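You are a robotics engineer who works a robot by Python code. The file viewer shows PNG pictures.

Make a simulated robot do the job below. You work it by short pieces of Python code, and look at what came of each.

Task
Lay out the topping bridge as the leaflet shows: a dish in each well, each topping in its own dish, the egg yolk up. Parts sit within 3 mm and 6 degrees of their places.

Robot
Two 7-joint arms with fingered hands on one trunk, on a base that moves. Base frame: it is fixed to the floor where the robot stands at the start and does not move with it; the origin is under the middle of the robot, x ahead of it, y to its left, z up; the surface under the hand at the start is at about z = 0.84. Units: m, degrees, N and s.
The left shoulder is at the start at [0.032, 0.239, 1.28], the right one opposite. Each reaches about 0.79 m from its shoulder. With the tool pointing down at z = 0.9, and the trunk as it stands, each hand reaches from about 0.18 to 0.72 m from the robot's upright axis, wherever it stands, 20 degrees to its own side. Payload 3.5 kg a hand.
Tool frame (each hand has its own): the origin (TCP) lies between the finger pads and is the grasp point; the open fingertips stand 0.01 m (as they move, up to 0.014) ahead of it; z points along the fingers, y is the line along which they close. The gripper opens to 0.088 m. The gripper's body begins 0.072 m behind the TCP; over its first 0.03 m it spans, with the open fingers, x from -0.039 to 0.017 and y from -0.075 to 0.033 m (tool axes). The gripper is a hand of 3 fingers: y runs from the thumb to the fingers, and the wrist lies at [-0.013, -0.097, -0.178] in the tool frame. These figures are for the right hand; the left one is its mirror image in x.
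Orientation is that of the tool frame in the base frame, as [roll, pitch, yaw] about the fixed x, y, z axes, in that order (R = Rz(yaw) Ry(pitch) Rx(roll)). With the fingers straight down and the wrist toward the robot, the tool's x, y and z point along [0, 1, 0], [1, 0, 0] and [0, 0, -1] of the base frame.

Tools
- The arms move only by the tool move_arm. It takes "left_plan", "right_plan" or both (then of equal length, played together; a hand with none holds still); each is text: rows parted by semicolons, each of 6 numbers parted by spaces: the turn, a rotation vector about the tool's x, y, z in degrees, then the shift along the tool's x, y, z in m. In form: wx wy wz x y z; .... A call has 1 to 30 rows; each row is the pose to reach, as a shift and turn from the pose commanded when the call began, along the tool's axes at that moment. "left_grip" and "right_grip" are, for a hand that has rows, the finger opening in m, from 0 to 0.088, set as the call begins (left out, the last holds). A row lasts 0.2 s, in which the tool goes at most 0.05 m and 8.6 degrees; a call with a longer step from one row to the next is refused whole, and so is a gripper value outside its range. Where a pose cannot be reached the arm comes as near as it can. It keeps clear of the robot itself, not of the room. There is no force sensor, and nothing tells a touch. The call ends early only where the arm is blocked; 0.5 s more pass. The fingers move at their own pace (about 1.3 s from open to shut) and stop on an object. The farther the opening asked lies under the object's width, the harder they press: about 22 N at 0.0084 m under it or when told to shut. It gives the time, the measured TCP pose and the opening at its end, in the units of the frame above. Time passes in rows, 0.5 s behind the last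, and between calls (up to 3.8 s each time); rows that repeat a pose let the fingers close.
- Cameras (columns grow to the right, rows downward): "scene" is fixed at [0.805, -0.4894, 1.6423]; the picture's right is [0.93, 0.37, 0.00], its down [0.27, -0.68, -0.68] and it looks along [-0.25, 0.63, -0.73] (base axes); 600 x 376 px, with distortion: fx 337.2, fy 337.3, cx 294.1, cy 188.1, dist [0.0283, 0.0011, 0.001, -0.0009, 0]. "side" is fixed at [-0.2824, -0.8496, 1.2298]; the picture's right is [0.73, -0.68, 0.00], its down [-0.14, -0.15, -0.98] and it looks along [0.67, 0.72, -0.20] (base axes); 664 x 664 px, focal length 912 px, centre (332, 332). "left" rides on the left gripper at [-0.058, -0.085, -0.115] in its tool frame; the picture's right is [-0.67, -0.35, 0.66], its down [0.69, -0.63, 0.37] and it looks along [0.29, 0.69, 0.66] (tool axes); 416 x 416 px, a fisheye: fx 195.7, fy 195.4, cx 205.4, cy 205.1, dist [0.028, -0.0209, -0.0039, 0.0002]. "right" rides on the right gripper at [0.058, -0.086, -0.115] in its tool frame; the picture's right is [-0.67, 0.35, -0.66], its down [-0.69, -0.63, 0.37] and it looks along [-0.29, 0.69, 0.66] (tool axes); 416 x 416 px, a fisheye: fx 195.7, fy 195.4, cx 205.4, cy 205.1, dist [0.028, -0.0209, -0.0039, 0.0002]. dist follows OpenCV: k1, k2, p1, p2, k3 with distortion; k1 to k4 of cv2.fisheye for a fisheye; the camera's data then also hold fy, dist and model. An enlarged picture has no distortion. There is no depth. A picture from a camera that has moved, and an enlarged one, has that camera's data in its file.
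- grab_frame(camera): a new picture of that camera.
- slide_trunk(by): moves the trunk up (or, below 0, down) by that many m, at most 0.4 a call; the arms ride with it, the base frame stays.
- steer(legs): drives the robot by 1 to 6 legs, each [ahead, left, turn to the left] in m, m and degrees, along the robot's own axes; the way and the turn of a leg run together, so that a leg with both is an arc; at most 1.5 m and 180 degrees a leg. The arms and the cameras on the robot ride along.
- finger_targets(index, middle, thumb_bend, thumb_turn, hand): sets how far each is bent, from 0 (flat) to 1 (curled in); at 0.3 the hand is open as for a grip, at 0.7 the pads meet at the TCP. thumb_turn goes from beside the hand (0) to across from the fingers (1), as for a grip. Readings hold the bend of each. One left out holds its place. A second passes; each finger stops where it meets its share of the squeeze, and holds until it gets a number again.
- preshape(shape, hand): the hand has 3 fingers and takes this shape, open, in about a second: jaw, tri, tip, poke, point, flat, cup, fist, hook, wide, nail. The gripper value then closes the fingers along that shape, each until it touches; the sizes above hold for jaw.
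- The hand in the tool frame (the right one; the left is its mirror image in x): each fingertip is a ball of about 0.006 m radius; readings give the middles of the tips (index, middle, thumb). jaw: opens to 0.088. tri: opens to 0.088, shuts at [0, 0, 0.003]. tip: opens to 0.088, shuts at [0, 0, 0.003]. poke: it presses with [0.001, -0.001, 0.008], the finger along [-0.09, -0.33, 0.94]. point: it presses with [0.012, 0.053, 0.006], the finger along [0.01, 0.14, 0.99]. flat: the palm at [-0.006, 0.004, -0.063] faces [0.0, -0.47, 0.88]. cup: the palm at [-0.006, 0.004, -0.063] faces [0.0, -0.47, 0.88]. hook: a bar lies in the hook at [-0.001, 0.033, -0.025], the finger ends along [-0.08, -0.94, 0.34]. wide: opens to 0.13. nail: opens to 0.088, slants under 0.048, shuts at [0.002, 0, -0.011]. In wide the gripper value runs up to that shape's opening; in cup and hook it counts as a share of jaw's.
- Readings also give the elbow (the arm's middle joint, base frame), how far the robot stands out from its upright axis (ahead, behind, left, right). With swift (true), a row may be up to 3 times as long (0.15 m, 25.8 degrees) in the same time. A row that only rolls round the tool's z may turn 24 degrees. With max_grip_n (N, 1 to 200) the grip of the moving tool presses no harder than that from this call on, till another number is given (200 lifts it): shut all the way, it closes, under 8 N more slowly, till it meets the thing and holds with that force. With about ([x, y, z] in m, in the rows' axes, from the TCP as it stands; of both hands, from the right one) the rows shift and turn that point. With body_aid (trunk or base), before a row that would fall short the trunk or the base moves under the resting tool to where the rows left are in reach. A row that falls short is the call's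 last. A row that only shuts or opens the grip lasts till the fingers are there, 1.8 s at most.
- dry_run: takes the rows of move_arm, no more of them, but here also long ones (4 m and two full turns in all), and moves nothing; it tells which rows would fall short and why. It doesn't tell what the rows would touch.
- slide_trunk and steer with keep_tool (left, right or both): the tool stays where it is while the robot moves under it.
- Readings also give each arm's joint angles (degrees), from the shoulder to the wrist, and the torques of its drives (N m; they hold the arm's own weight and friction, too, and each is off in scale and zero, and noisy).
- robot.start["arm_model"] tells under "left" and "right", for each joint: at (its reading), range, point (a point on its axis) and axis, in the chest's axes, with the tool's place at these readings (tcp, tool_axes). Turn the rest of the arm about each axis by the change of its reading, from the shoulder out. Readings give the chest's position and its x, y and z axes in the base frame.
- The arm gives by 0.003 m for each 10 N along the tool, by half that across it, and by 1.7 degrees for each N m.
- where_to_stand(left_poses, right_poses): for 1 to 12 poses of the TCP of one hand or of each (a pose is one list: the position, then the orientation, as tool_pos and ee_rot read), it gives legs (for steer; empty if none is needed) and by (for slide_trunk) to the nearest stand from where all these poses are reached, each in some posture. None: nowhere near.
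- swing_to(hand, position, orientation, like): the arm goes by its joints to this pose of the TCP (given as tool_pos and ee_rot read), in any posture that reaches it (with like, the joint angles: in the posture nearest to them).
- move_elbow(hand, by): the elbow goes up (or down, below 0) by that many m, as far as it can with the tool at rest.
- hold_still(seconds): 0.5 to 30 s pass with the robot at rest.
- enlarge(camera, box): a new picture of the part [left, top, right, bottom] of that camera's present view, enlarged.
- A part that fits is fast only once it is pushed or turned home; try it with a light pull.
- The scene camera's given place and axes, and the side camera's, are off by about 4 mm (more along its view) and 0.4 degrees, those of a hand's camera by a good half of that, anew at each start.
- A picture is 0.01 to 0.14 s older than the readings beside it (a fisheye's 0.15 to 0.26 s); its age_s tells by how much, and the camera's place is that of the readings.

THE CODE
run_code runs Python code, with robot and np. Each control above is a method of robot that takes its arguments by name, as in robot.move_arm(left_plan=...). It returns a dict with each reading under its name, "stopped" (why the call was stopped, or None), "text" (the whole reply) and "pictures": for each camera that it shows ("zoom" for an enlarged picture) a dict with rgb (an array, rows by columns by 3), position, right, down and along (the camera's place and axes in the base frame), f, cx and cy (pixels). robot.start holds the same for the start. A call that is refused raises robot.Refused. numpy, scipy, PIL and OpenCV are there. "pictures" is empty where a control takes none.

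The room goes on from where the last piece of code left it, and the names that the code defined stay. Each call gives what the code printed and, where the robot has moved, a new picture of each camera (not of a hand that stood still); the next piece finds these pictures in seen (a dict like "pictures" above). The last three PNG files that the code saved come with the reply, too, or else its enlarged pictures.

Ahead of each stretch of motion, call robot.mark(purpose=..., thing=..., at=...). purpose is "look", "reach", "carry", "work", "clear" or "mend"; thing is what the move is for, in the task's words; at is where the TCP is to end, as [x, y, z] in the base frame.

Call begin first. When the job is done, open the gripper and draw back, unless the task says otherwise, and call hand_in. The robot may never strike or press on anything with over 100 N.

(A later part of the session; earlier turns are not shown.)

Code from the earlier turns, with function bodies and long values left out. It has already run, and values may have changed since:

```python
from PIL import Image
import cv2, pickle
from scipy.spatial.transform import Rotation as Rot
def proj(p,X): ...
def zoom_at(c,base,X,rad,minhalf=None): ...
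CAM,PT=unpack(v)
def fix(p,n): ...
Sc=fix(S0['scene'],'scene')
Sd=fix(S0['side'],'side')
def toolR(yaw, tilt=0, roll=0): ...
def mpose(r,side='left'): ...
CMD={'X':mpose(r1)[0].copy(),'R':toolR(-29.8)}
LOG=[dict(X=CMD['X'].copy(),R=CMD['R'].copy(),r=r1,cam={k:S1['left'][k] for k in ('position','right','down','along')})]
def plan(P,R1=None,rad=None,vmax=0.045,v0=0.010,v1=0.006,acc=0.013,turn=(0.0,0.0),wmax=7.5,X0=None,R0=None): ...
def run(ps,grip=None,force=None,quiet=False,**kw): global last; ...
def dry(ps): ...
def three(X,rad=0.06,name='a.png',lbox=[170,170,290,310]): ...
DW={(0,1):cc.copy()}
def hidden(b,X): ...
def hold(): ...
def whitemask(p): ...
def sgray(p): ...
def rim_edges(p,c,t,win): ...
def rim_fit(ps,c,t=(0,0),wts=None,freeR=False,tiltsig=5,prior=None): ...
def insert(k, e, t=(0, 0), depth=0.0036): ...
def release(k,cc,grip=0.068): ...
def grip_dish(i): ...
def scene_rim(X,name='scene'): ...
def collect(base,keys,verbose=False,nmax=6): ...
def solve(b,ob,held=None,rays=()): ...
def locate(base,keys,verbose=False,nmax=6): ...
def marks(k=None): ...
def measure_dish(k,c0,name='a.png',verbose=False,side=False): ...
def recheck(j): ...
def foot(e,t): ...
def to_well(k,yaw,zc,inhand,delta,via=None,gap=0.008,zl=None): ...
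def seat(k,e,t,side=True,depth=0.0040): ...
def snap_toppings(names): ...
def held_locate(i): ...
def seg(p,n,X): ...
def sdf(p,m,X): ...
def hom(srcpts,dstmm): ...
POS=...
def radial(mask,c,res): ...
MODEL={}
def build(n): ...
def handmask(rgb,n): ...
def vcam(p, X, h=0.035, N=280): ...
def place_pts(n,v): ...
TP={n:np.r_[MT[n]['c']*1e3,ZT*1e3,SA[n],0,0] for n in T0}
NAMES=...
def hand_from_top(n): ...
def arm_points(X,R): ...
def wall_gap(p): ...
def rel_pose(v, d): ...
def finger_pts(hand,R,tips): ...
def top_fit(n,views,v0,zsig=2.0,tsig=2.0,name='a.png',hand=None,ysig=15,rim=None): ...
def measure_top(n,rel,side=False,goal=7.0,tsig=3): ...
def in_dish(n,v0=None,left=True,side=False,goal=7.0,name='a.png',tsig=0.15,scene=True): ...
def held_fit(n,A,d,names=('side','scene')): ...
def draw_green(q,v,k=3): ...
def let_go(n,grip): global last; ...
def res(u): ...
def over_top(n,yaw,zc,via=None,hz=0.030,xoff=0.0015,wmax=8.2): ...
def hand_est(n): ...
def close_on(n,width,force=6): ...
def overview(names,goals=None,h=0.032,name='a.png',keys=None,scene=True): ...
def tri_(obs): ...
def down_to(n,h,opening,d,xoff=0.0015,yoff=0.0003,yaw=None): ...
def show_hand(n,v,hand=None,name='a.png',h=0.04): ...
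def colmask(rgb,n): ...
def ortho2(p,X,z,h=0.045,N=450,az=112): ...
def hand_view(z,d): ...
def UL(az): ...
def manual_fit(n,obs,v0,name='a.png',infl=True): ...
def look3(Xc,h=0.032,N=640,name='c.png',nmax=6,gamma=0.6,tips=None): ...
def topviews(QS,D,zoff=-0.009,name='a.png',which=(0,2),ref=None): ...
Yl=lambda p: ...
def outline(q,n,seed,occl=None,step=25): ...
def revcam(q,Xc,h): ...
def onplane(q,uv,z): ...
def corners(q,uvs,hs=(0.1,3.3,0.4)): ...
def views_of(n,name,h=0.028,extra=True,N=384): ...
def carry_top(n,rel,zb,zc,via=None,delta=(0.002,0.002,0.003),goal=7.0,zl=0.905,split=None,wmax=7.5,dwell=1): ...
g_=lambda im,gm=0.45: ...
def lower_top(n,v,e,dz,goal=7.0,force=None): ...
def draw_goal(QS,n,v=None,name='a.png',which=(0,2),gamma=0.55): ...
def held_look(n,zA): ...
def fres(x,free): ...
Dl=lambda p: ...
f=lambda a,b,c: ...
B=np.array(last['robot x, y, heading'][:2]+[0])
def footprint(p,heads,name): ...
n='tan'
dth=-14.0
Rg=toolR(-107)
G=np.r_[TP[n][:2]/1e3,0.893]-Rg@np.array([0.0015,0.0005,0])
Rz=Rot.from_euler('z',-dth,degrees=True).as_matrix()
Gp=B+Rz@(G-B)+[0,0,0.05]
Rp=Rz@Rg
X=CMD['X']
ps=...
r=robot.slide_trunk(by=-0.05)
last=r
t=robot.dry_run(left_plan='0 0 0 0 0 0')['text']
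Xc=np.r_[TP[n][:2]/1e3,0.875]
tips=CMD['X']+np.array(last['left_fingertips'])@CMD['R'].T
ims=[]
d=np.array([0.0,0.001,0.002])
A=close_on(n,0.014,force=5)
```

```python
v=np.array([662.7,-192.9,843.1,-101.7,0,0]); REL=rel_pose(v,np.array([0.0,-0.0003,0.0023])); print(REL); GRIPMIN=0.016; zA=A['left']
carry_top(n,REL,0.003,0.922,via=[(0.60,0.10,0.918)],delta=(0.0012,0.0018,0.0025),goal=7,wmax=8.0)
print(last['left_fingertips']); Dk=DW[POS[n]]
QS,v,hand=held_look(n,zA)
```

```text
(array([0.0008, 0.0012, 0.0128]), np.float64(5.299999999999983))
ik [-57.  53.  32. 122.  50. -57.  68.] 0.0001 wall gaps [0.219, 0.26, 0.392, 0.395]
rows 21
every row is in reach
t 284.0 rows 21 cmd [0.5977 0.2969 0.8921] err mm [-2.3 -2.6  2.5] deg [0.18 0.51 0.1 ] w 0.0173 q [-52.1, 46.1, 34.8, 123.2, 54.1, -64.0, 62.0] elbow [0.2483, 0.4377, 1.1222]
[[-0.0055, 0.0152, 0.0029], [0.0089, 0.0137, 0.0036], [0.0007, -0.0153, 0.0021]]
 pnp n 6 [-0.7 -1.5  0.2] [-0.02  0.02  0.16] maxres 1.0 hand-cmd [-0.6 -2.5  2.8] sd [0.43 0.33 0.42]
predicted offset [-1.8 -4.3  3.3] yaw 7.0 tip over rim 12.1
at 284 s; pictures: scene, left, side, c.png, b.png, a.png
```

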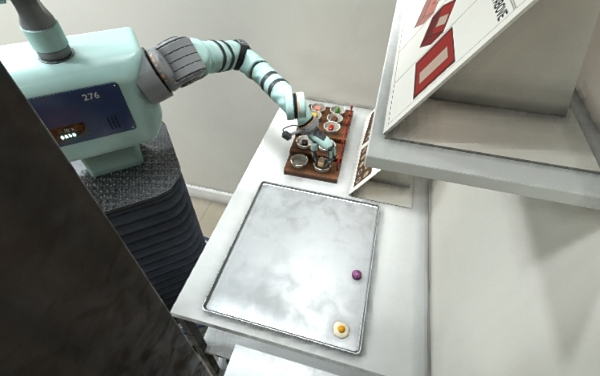

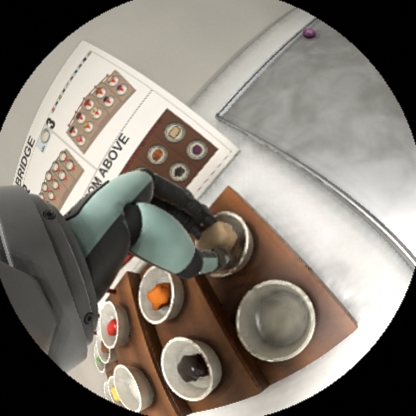

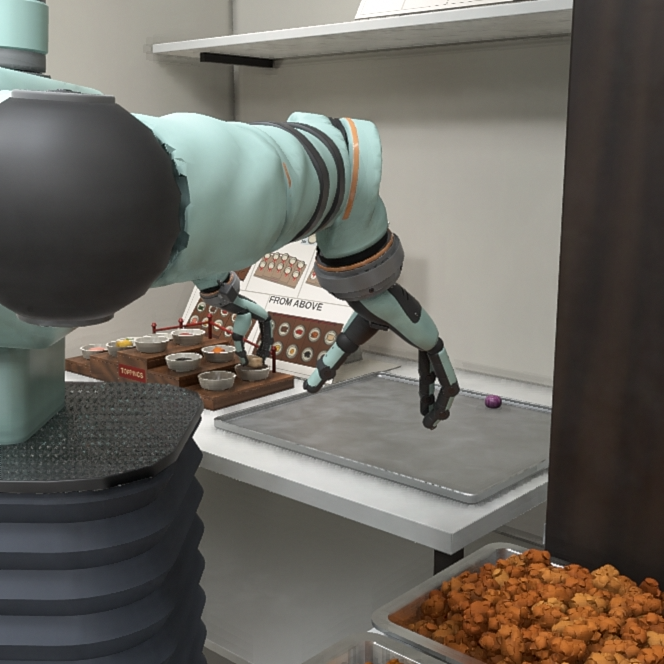

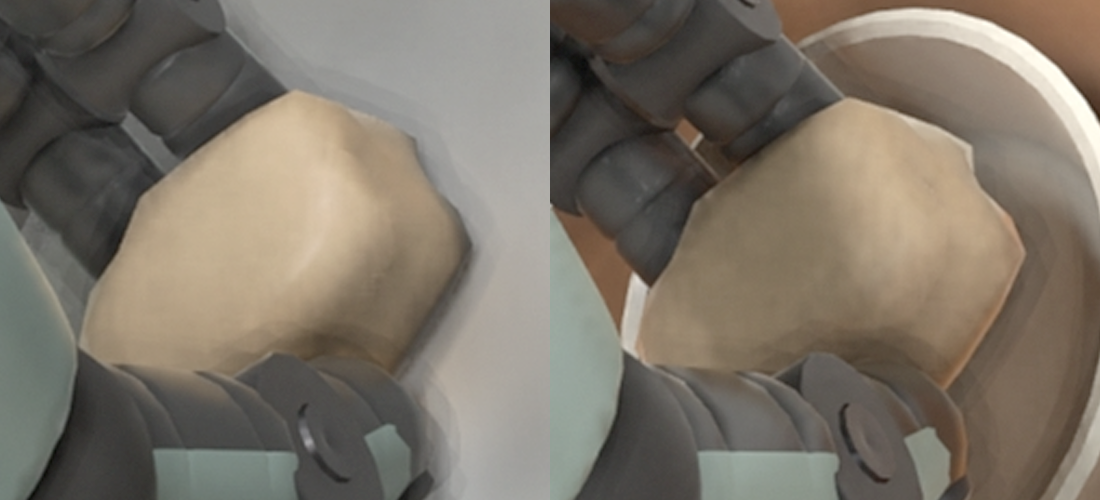

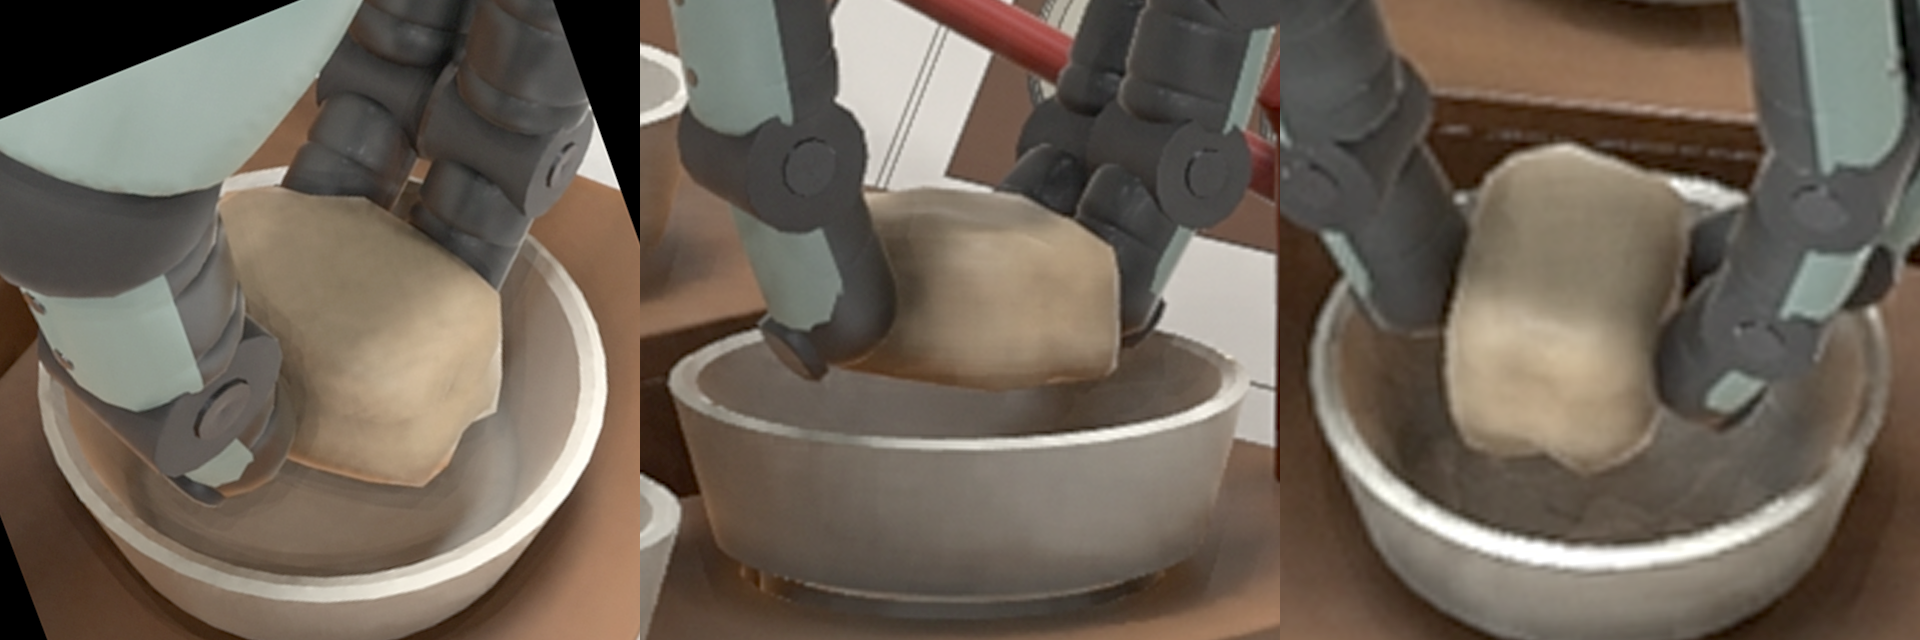

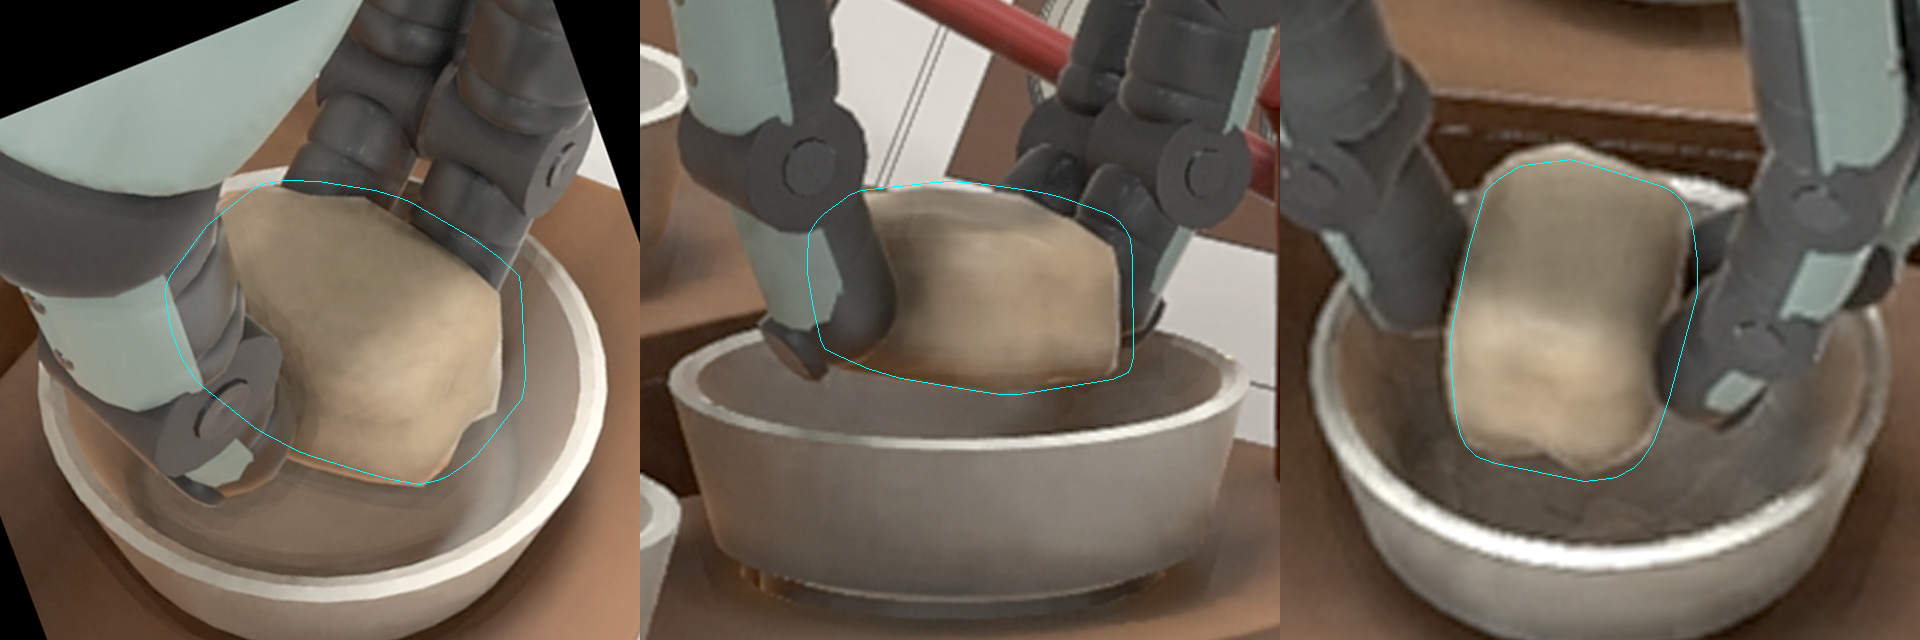

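```python
obs=[(QS[0],[(222,205),(270,190),(365,197),(440,248),(500,292),(497,410),(450,460),(422,487),(350,473),(295,457)]),
     (QS[1],[(x-640,y) for x,y in [(870,191),(950,187),(1030,197),(1112,245),(1120,300),(1115,372),(1000,389),(930,383),(860,370)]]),
     (QS[2],[(x-1280,y) for x,y in [(1490,178),(1565,143),(1670,182),(1688,225),(1652,440),(1625,465),(1585,473),(1500,460),(1465,440),(1447,350),(1462,250)]])]
v=manual_fit(n,obs,v); e=v[:3]-Dk*1e3; print('dish vs well',(Dk-PT[('w',POS[n])])*1e3)
v[3]=0.5*v[3]+0.5*6.5
lower_top(n,v,e,0.0058,force=2)
QS=look3(Dk+[0,0,0.004],gamma=0.7,name='b.png'); draw_goal(QS,n,np.r_[Dk*1e3+[0,0,-2.5],7,0,0],which=(0,1,2),gamma=0.7,name='c.png')
```

```text
offset [-2.7 -3.3  3.3] yaw 6.9 infl -0.14 rms 0.49
dish vs well [ 0.779  -0.2928 19.6724]
t 285.1 rows 4 cmd [0.6004 0.3002 0.8863] err mm [-1.  -1.9  3.2] deg [ 0.18  0.51 -0.32] w 0.0196 q [-51.4, 46.0, 34.2, 121.6, 53.8, -62.9, 60.8] elbow [0.2509, 0.438, 1.1191]
 dtorque [-0.4  0.1 -0.2  0.2 -0.1  0.1 -0. ] [[-0.0055, 0.0152, 0.0029], [0.0088, 0.0148, 0.0024], [0.0003, -0.0163, 0.0019]] [0.62, 0.63, 0.61, 1.0]
 pnp n 6 [-0.  -1.   0.3] [-0.01  0.03  0.04] maxres 0.8 hand-cmd [-0.2 -2.3  3.5] sd [0.42 0.33 0.38]
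at 285 s; pictures: scene, left, side, a.png, b.png, c.png
```

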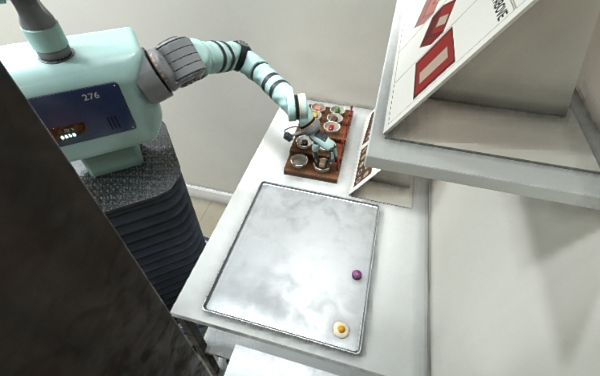

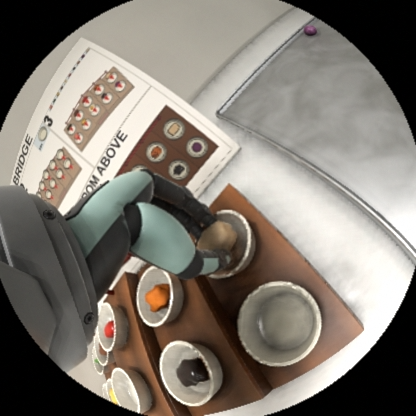

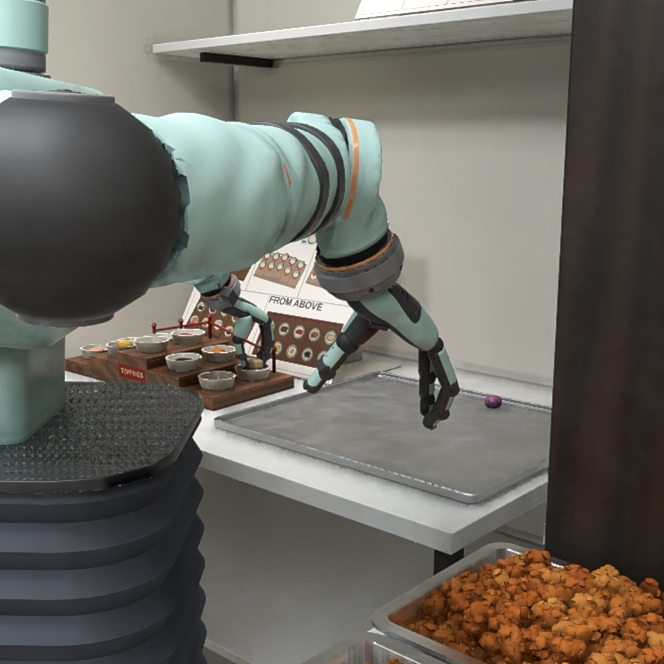

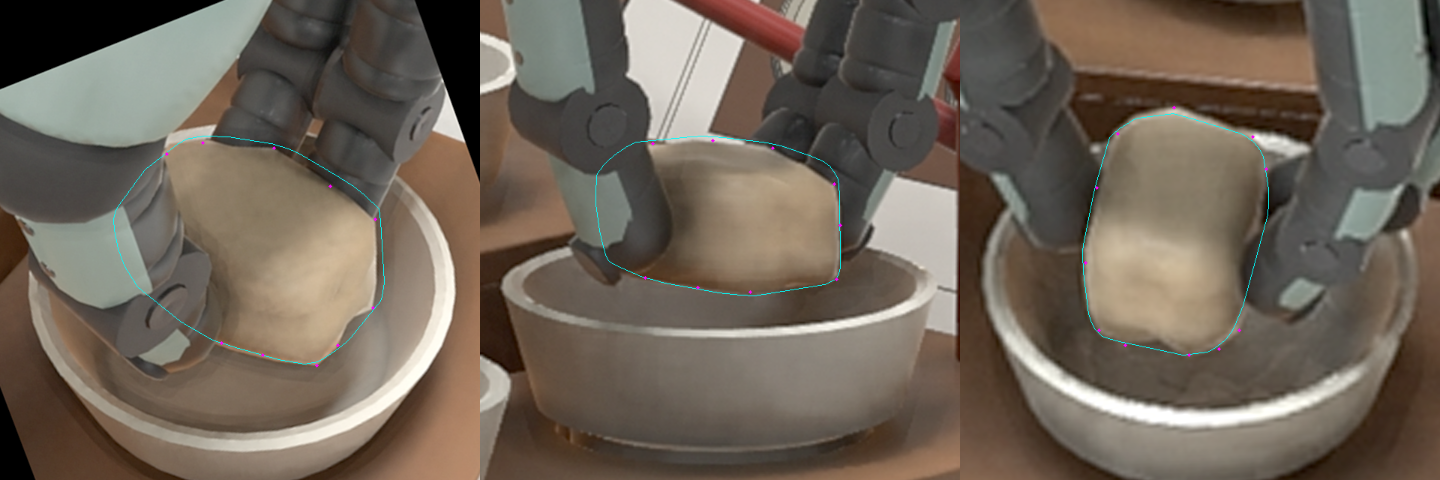

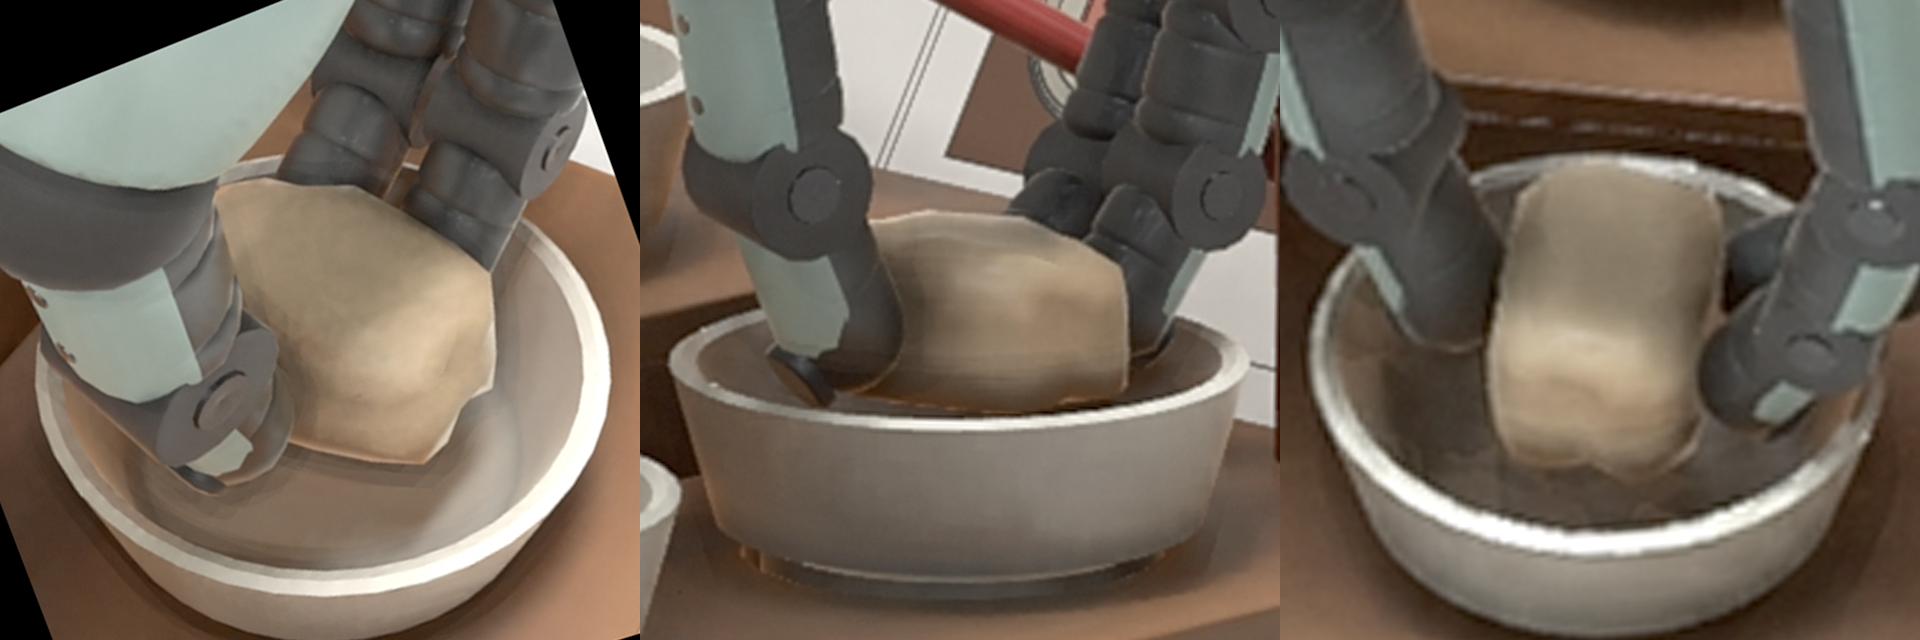

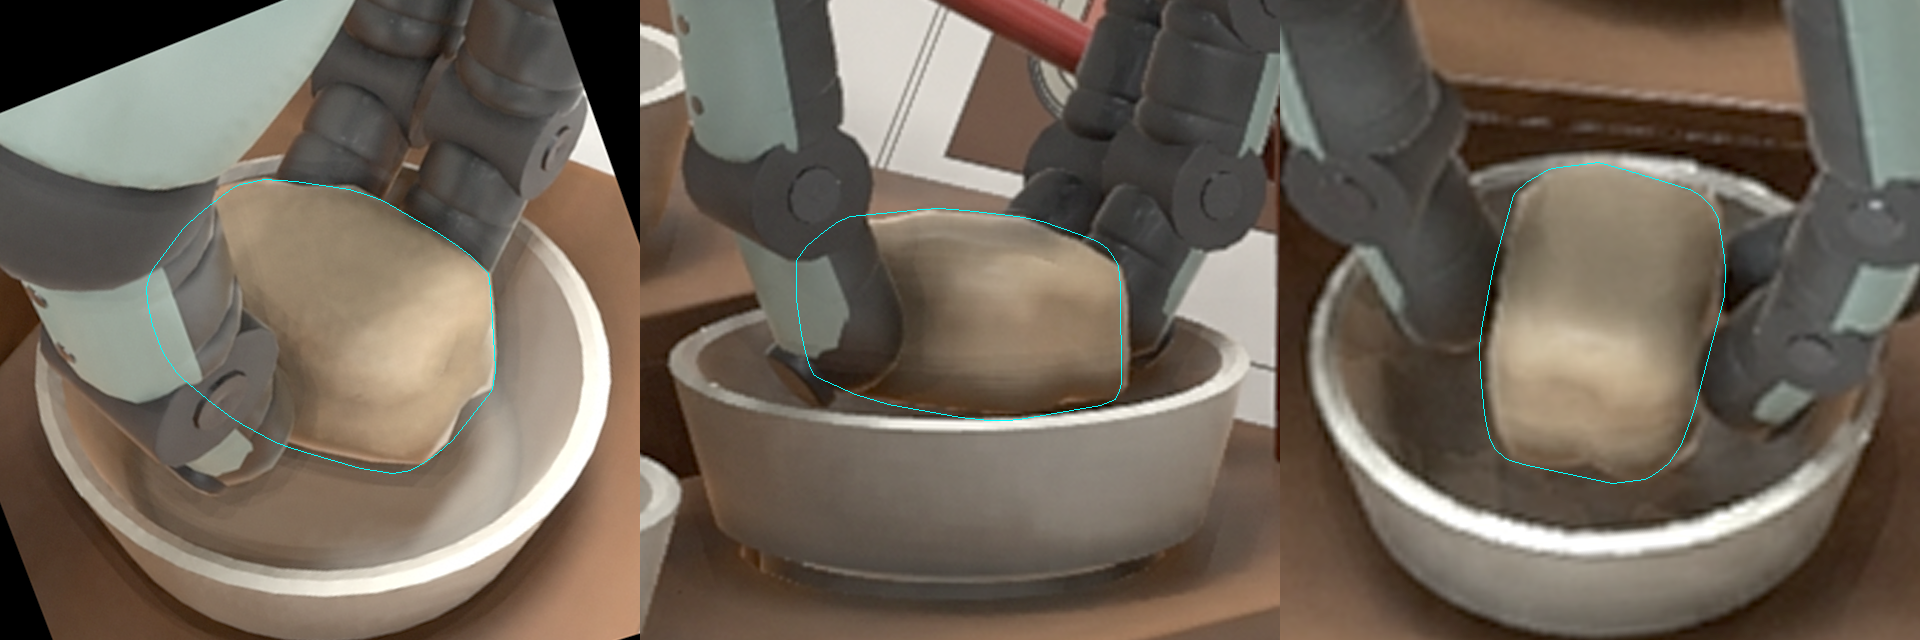

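```python
import inspect
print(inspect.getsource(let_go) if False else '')
print(n, Dk, CMD)
let_go(n,0.0262)
QS=look3(Dk-[0,0,0.004],gamma=0.7,name='b.png'); draw_goal(QS,n,which=(0,1,2))
```

```text
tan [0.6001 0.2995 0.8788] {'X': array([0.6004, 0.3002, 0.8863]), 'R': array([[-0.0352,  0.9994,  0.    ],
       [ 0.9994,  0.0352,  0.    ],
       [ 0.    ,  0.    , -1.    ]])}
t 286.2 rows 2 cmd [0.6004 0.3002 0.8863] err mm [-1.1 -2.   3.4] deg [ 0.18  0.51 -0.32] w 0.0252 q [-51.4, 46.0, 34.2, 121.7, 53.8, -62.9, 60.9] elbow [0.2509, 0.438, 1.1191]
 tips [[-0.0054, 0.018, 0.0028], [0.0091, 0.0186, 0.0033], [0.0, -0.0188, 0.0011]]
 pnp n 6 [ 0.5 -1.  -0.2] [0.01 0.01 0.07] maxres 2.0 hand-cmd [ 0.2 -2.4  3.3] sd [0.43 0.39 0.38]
at 286 s; pictures: scene, left, side, b.png, a.png
```

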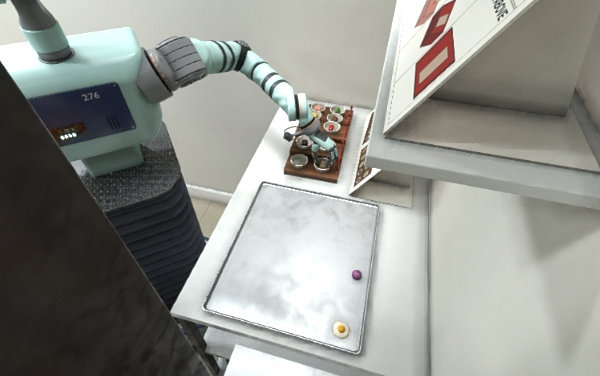

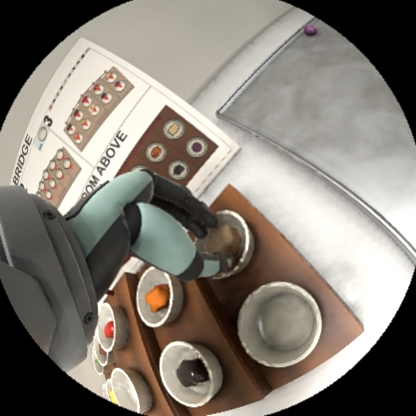

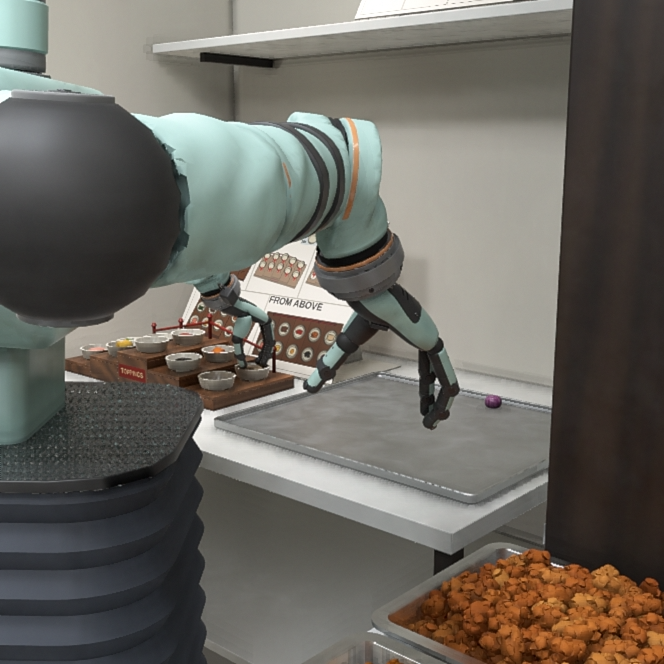

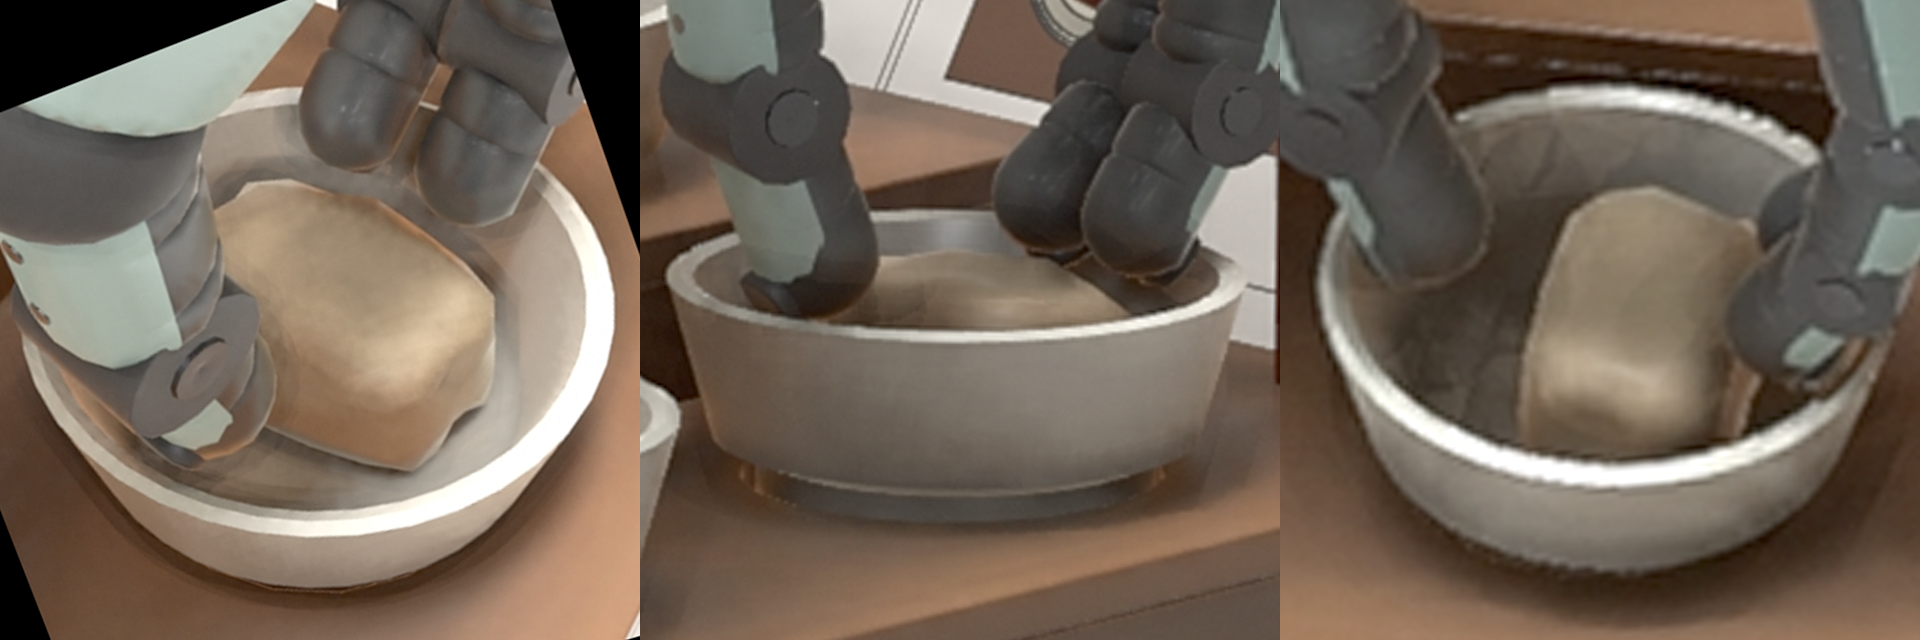

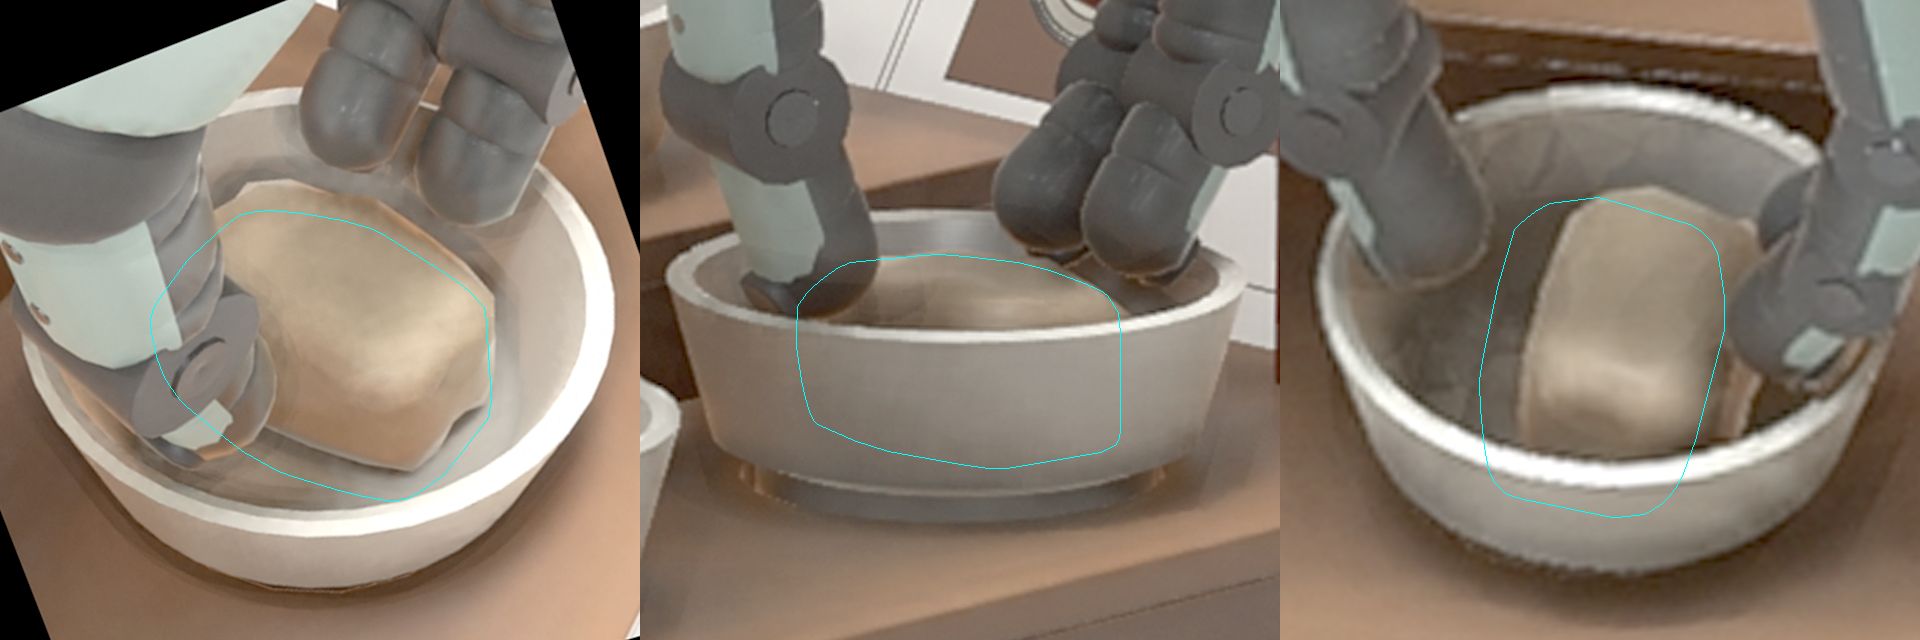

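```python
print(v, MODEL.keys() if isinstance(MODEL,dict) else type(MODEL))
v0=np.array(v,float).copy(); v0[:3]=(Dk-[0,0,0.0153])*1e3+[4,0,0]
print(v0)
vv=manual_fit(n,[(QS[0],[(245,183),(285,180),(370,198),(440,250),(493,298),(495,350),(490,395),(410,470),(350,458),(275,430),(217,205)]),
 (QS[1],[(300,253),(360,258),(420,272),(478,306)]),
 (QS[2],[(320,195),(375,187),(460,218),(280,225),(260,300),(242,370),(242,430),(470,400),(465,430)])],v0)
print(vv, vv[:3]-Dk*1e3)
```

```text
[597.3599 296.214  882.0402   6.6817   0.       0.    ] dict_keys(['green', 'brown', 'red', 'orange', 'tan', 'pink', 'yellow', 'egg', 'black', 'purple'])
[604.0624 299.5136 863.4839   6.6817   0.       0.    ]
offset [  4.    2.  -15.3] yaw 3.8 infl -0.01 rms 0.59
[604.0288 301.554  863.4839   3.7883   0.       0.    ] [  3.9664   2.0404 -15.3   ]
at 286 s; pictures: a.png
```

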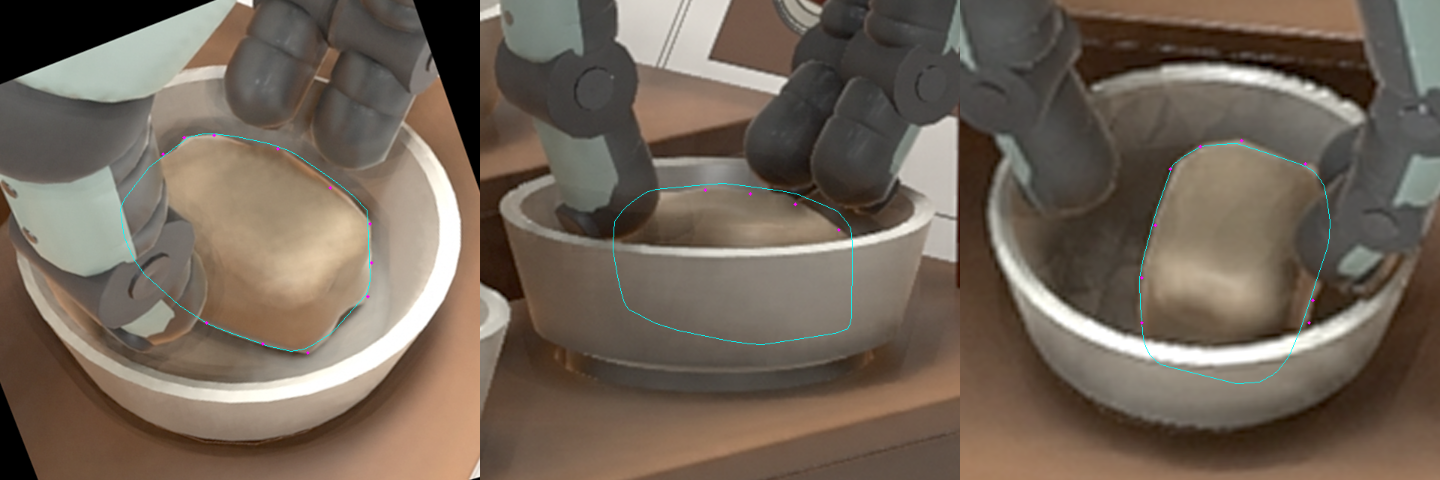

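```python
M=MODEL['tan']; print(type(M), getattr(M,'shape',None), M.keys() if isinstance(M,dict) else '')
print(TP['tan'])
M=np.array(M) if not isinstance(M,dict) else M
if not isinstance(M,dict):
    print(M.min(0),M.max(0))
    for z0 in np.arange(0,20,2):
        s=M[(M[:,2]>=z0*(1 if M.max()>1 else 1e-3))]
        if len(s): print(z0, s.min(0), s.max(0))
print(last.keys())
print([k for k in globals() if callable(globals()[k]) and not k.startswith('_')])
```

```text
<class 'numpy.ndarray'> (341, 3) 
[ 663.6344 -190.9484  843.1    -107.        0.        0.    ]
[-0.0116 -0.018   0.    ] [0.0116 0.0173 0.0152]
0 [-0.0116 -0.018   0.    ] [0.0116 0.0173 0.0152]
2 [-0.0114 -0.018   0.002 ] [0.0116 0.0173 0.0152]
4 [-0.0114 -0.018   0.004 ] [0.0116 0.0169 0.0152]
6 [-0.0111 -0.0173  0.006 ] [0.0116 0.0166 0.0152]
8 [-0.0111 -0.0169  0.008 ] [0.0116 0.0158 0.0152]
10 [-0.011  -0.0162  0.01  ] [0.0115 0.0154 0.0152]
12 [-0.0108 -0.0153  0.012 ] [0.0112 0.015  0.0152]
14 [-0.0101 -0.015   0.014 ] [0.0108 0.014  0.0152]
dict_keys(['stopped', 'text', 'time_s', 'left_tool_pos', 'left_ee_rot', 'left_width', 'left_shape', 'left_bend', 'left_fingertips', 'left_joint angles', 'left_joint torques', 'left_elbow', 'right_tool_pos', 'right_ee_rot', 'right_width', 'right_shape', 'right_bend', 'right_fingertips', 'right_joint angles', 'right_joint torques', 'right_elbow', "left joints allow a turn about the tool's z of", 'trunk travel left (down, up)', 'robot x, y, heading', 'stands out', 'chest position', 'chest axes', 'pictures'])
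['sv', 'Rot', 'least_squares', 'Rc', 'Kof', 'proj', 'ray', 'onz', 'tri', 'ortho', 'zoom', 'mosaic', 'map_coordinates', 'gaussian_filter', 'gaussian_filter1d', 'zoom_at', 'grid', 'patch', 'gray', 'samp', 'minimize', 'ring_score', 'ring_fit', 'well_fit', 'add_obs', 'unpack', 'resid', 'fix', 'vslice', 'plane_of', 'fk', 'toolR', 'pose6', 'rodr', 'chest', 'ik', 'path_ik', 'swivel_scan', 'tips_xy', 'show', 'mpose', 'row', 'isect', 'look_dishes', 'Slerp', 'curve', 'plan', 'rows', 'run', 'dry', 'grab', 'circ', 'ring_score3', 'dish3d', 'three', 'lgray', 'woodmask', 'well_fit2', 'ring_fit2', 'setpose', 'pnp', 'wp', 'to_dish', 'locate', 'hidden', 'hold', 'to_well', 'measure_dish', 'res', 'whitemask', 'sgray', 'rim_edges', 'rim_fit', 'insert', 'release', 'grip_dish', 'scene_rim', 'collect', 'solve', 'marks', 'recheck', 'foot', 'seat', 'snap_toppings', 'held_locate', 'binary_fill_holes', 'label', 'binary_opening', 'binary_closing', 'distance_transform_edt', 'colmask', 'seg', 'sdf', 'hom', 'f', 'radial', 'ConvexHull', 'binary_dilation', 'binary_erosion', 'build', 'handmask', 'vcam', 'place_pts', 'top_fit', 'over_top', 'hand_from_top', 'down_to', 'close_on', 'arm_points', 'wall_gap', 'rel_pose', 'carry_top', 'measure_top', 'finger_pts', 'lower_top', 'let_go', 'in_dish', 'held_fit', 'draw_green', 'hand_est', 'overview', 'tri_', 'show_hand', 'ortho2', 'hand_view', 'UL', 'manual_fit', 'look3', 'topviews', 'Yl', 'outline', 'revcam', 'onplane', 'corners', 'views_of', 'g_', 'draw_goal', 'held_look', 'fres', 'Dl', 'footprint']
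at 286 s; pictures: none, as the robot has not moved
```

```python
tips=np.array(last['left_fingertips']); print(tips)
fm=tips[:2].mean(0)
for t in (6,-6):
    R=toolR(9,t); print(t,(R@tips.T).T*1e3)
tl=6 if (toolR(9,6)@(tips[2]-fm))[2]>(toolR(9,-6)@(tips[2]-fm))[2] else -6
R1=toolR(9,tl); dlt=np.array([0.0002,-0.0024,0.0033])
def cmd_for(off,R=R1): return Dk+np.array(off)*1e-3-R@fm-dlt
print(tl,CMD['X'],cmd_for((18.8,3,4)),cmd_for((15.5,1.4,2.5)))
print('now fingers',(CMD['X']+dlt+CMD['R']@fm-Dk)*1e3)
ps0=plan([cmd_for((18.8,3,6.5))],R1=R1); print(len(ps0), type(ps0[0]), ps0[-1])
```

```text
[[-0.0054  0.018   0.0028]
 [ 0.0091  0.0186  0.0033]
 [ 0.     -0.0188  0.0011]]
6 [[ 18.8148  -2.4873  -0.9031]
 [ 17.1875  11.9357  -1.3377]
 [-18.3533  -2.9069  -3.0591]]
-6 [[ 18.2367  -2.5789  -4.6662]
 [ 16.5061  11.8277  -5.2262]
 [-18.5804  -2.9428   0.8712]]
-6 [0.6004 0.3002 0.8863] [0.6013 0.3003 0.8844] [0.598  0.2987 0.8829]
now fingers [18.7585  0.7544  7.75  ]
2 <class 'tuple'> (array([0.6013, 0.3003, 0.8869]), array([[-0.1564,  0.9823, -0.1032],
       [ 0.9877,  0.1556, -0.0164],
       [-0.    , -0.1045, -0.9945]]))
at 286 s; pictures: none, as the robot has not moved
```

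```python
from scipy.spatial.transform import Rotation as Rot_
Rm=toolR(6,-4)
ps=[(cmd_for((18.8,2.0,7.5),Rm),Rm),(cmd_for((18.8,3,6.0)),R1),(cmd_for((18.6,3,4.0)),R1),(cmd_for((17.2,2.3,3.0)),R1),(cmd_for((15.8,1.5,2.6)),R1)]
robot.mark(purpose='mend',thing='tan topping',at=[float(x) for x in ps[-1][0]])
run(ps)
QS=look3(Dk-[0,0,0.004],gamma=0.7,name='b.png'); draw_goal(QS,n,which=(0,1,2))
```

```text
t 287.7 rows 5 cmd [0.5983 0.2988 0.883 ] err mm [-1.1 -2.4  3.5] deg [ 0.3   0.05 -0.  ] w 0.0271 q [-48.6, 48.8, 33.2, 120.5, 59.0, -73.6, 71.1] elbow [0.271, 0.4374, 1.1205]
 pnp n 6 [ 2.7 -0.7 -0. ] [-0.01  0.05  0.01] maxres 1.6 hand-cmd [ 0.  -3.7  3.7] sd [0.45 0.39 0.42]
at 288 s; pictures: scene, left, side, b.png, a.png
```

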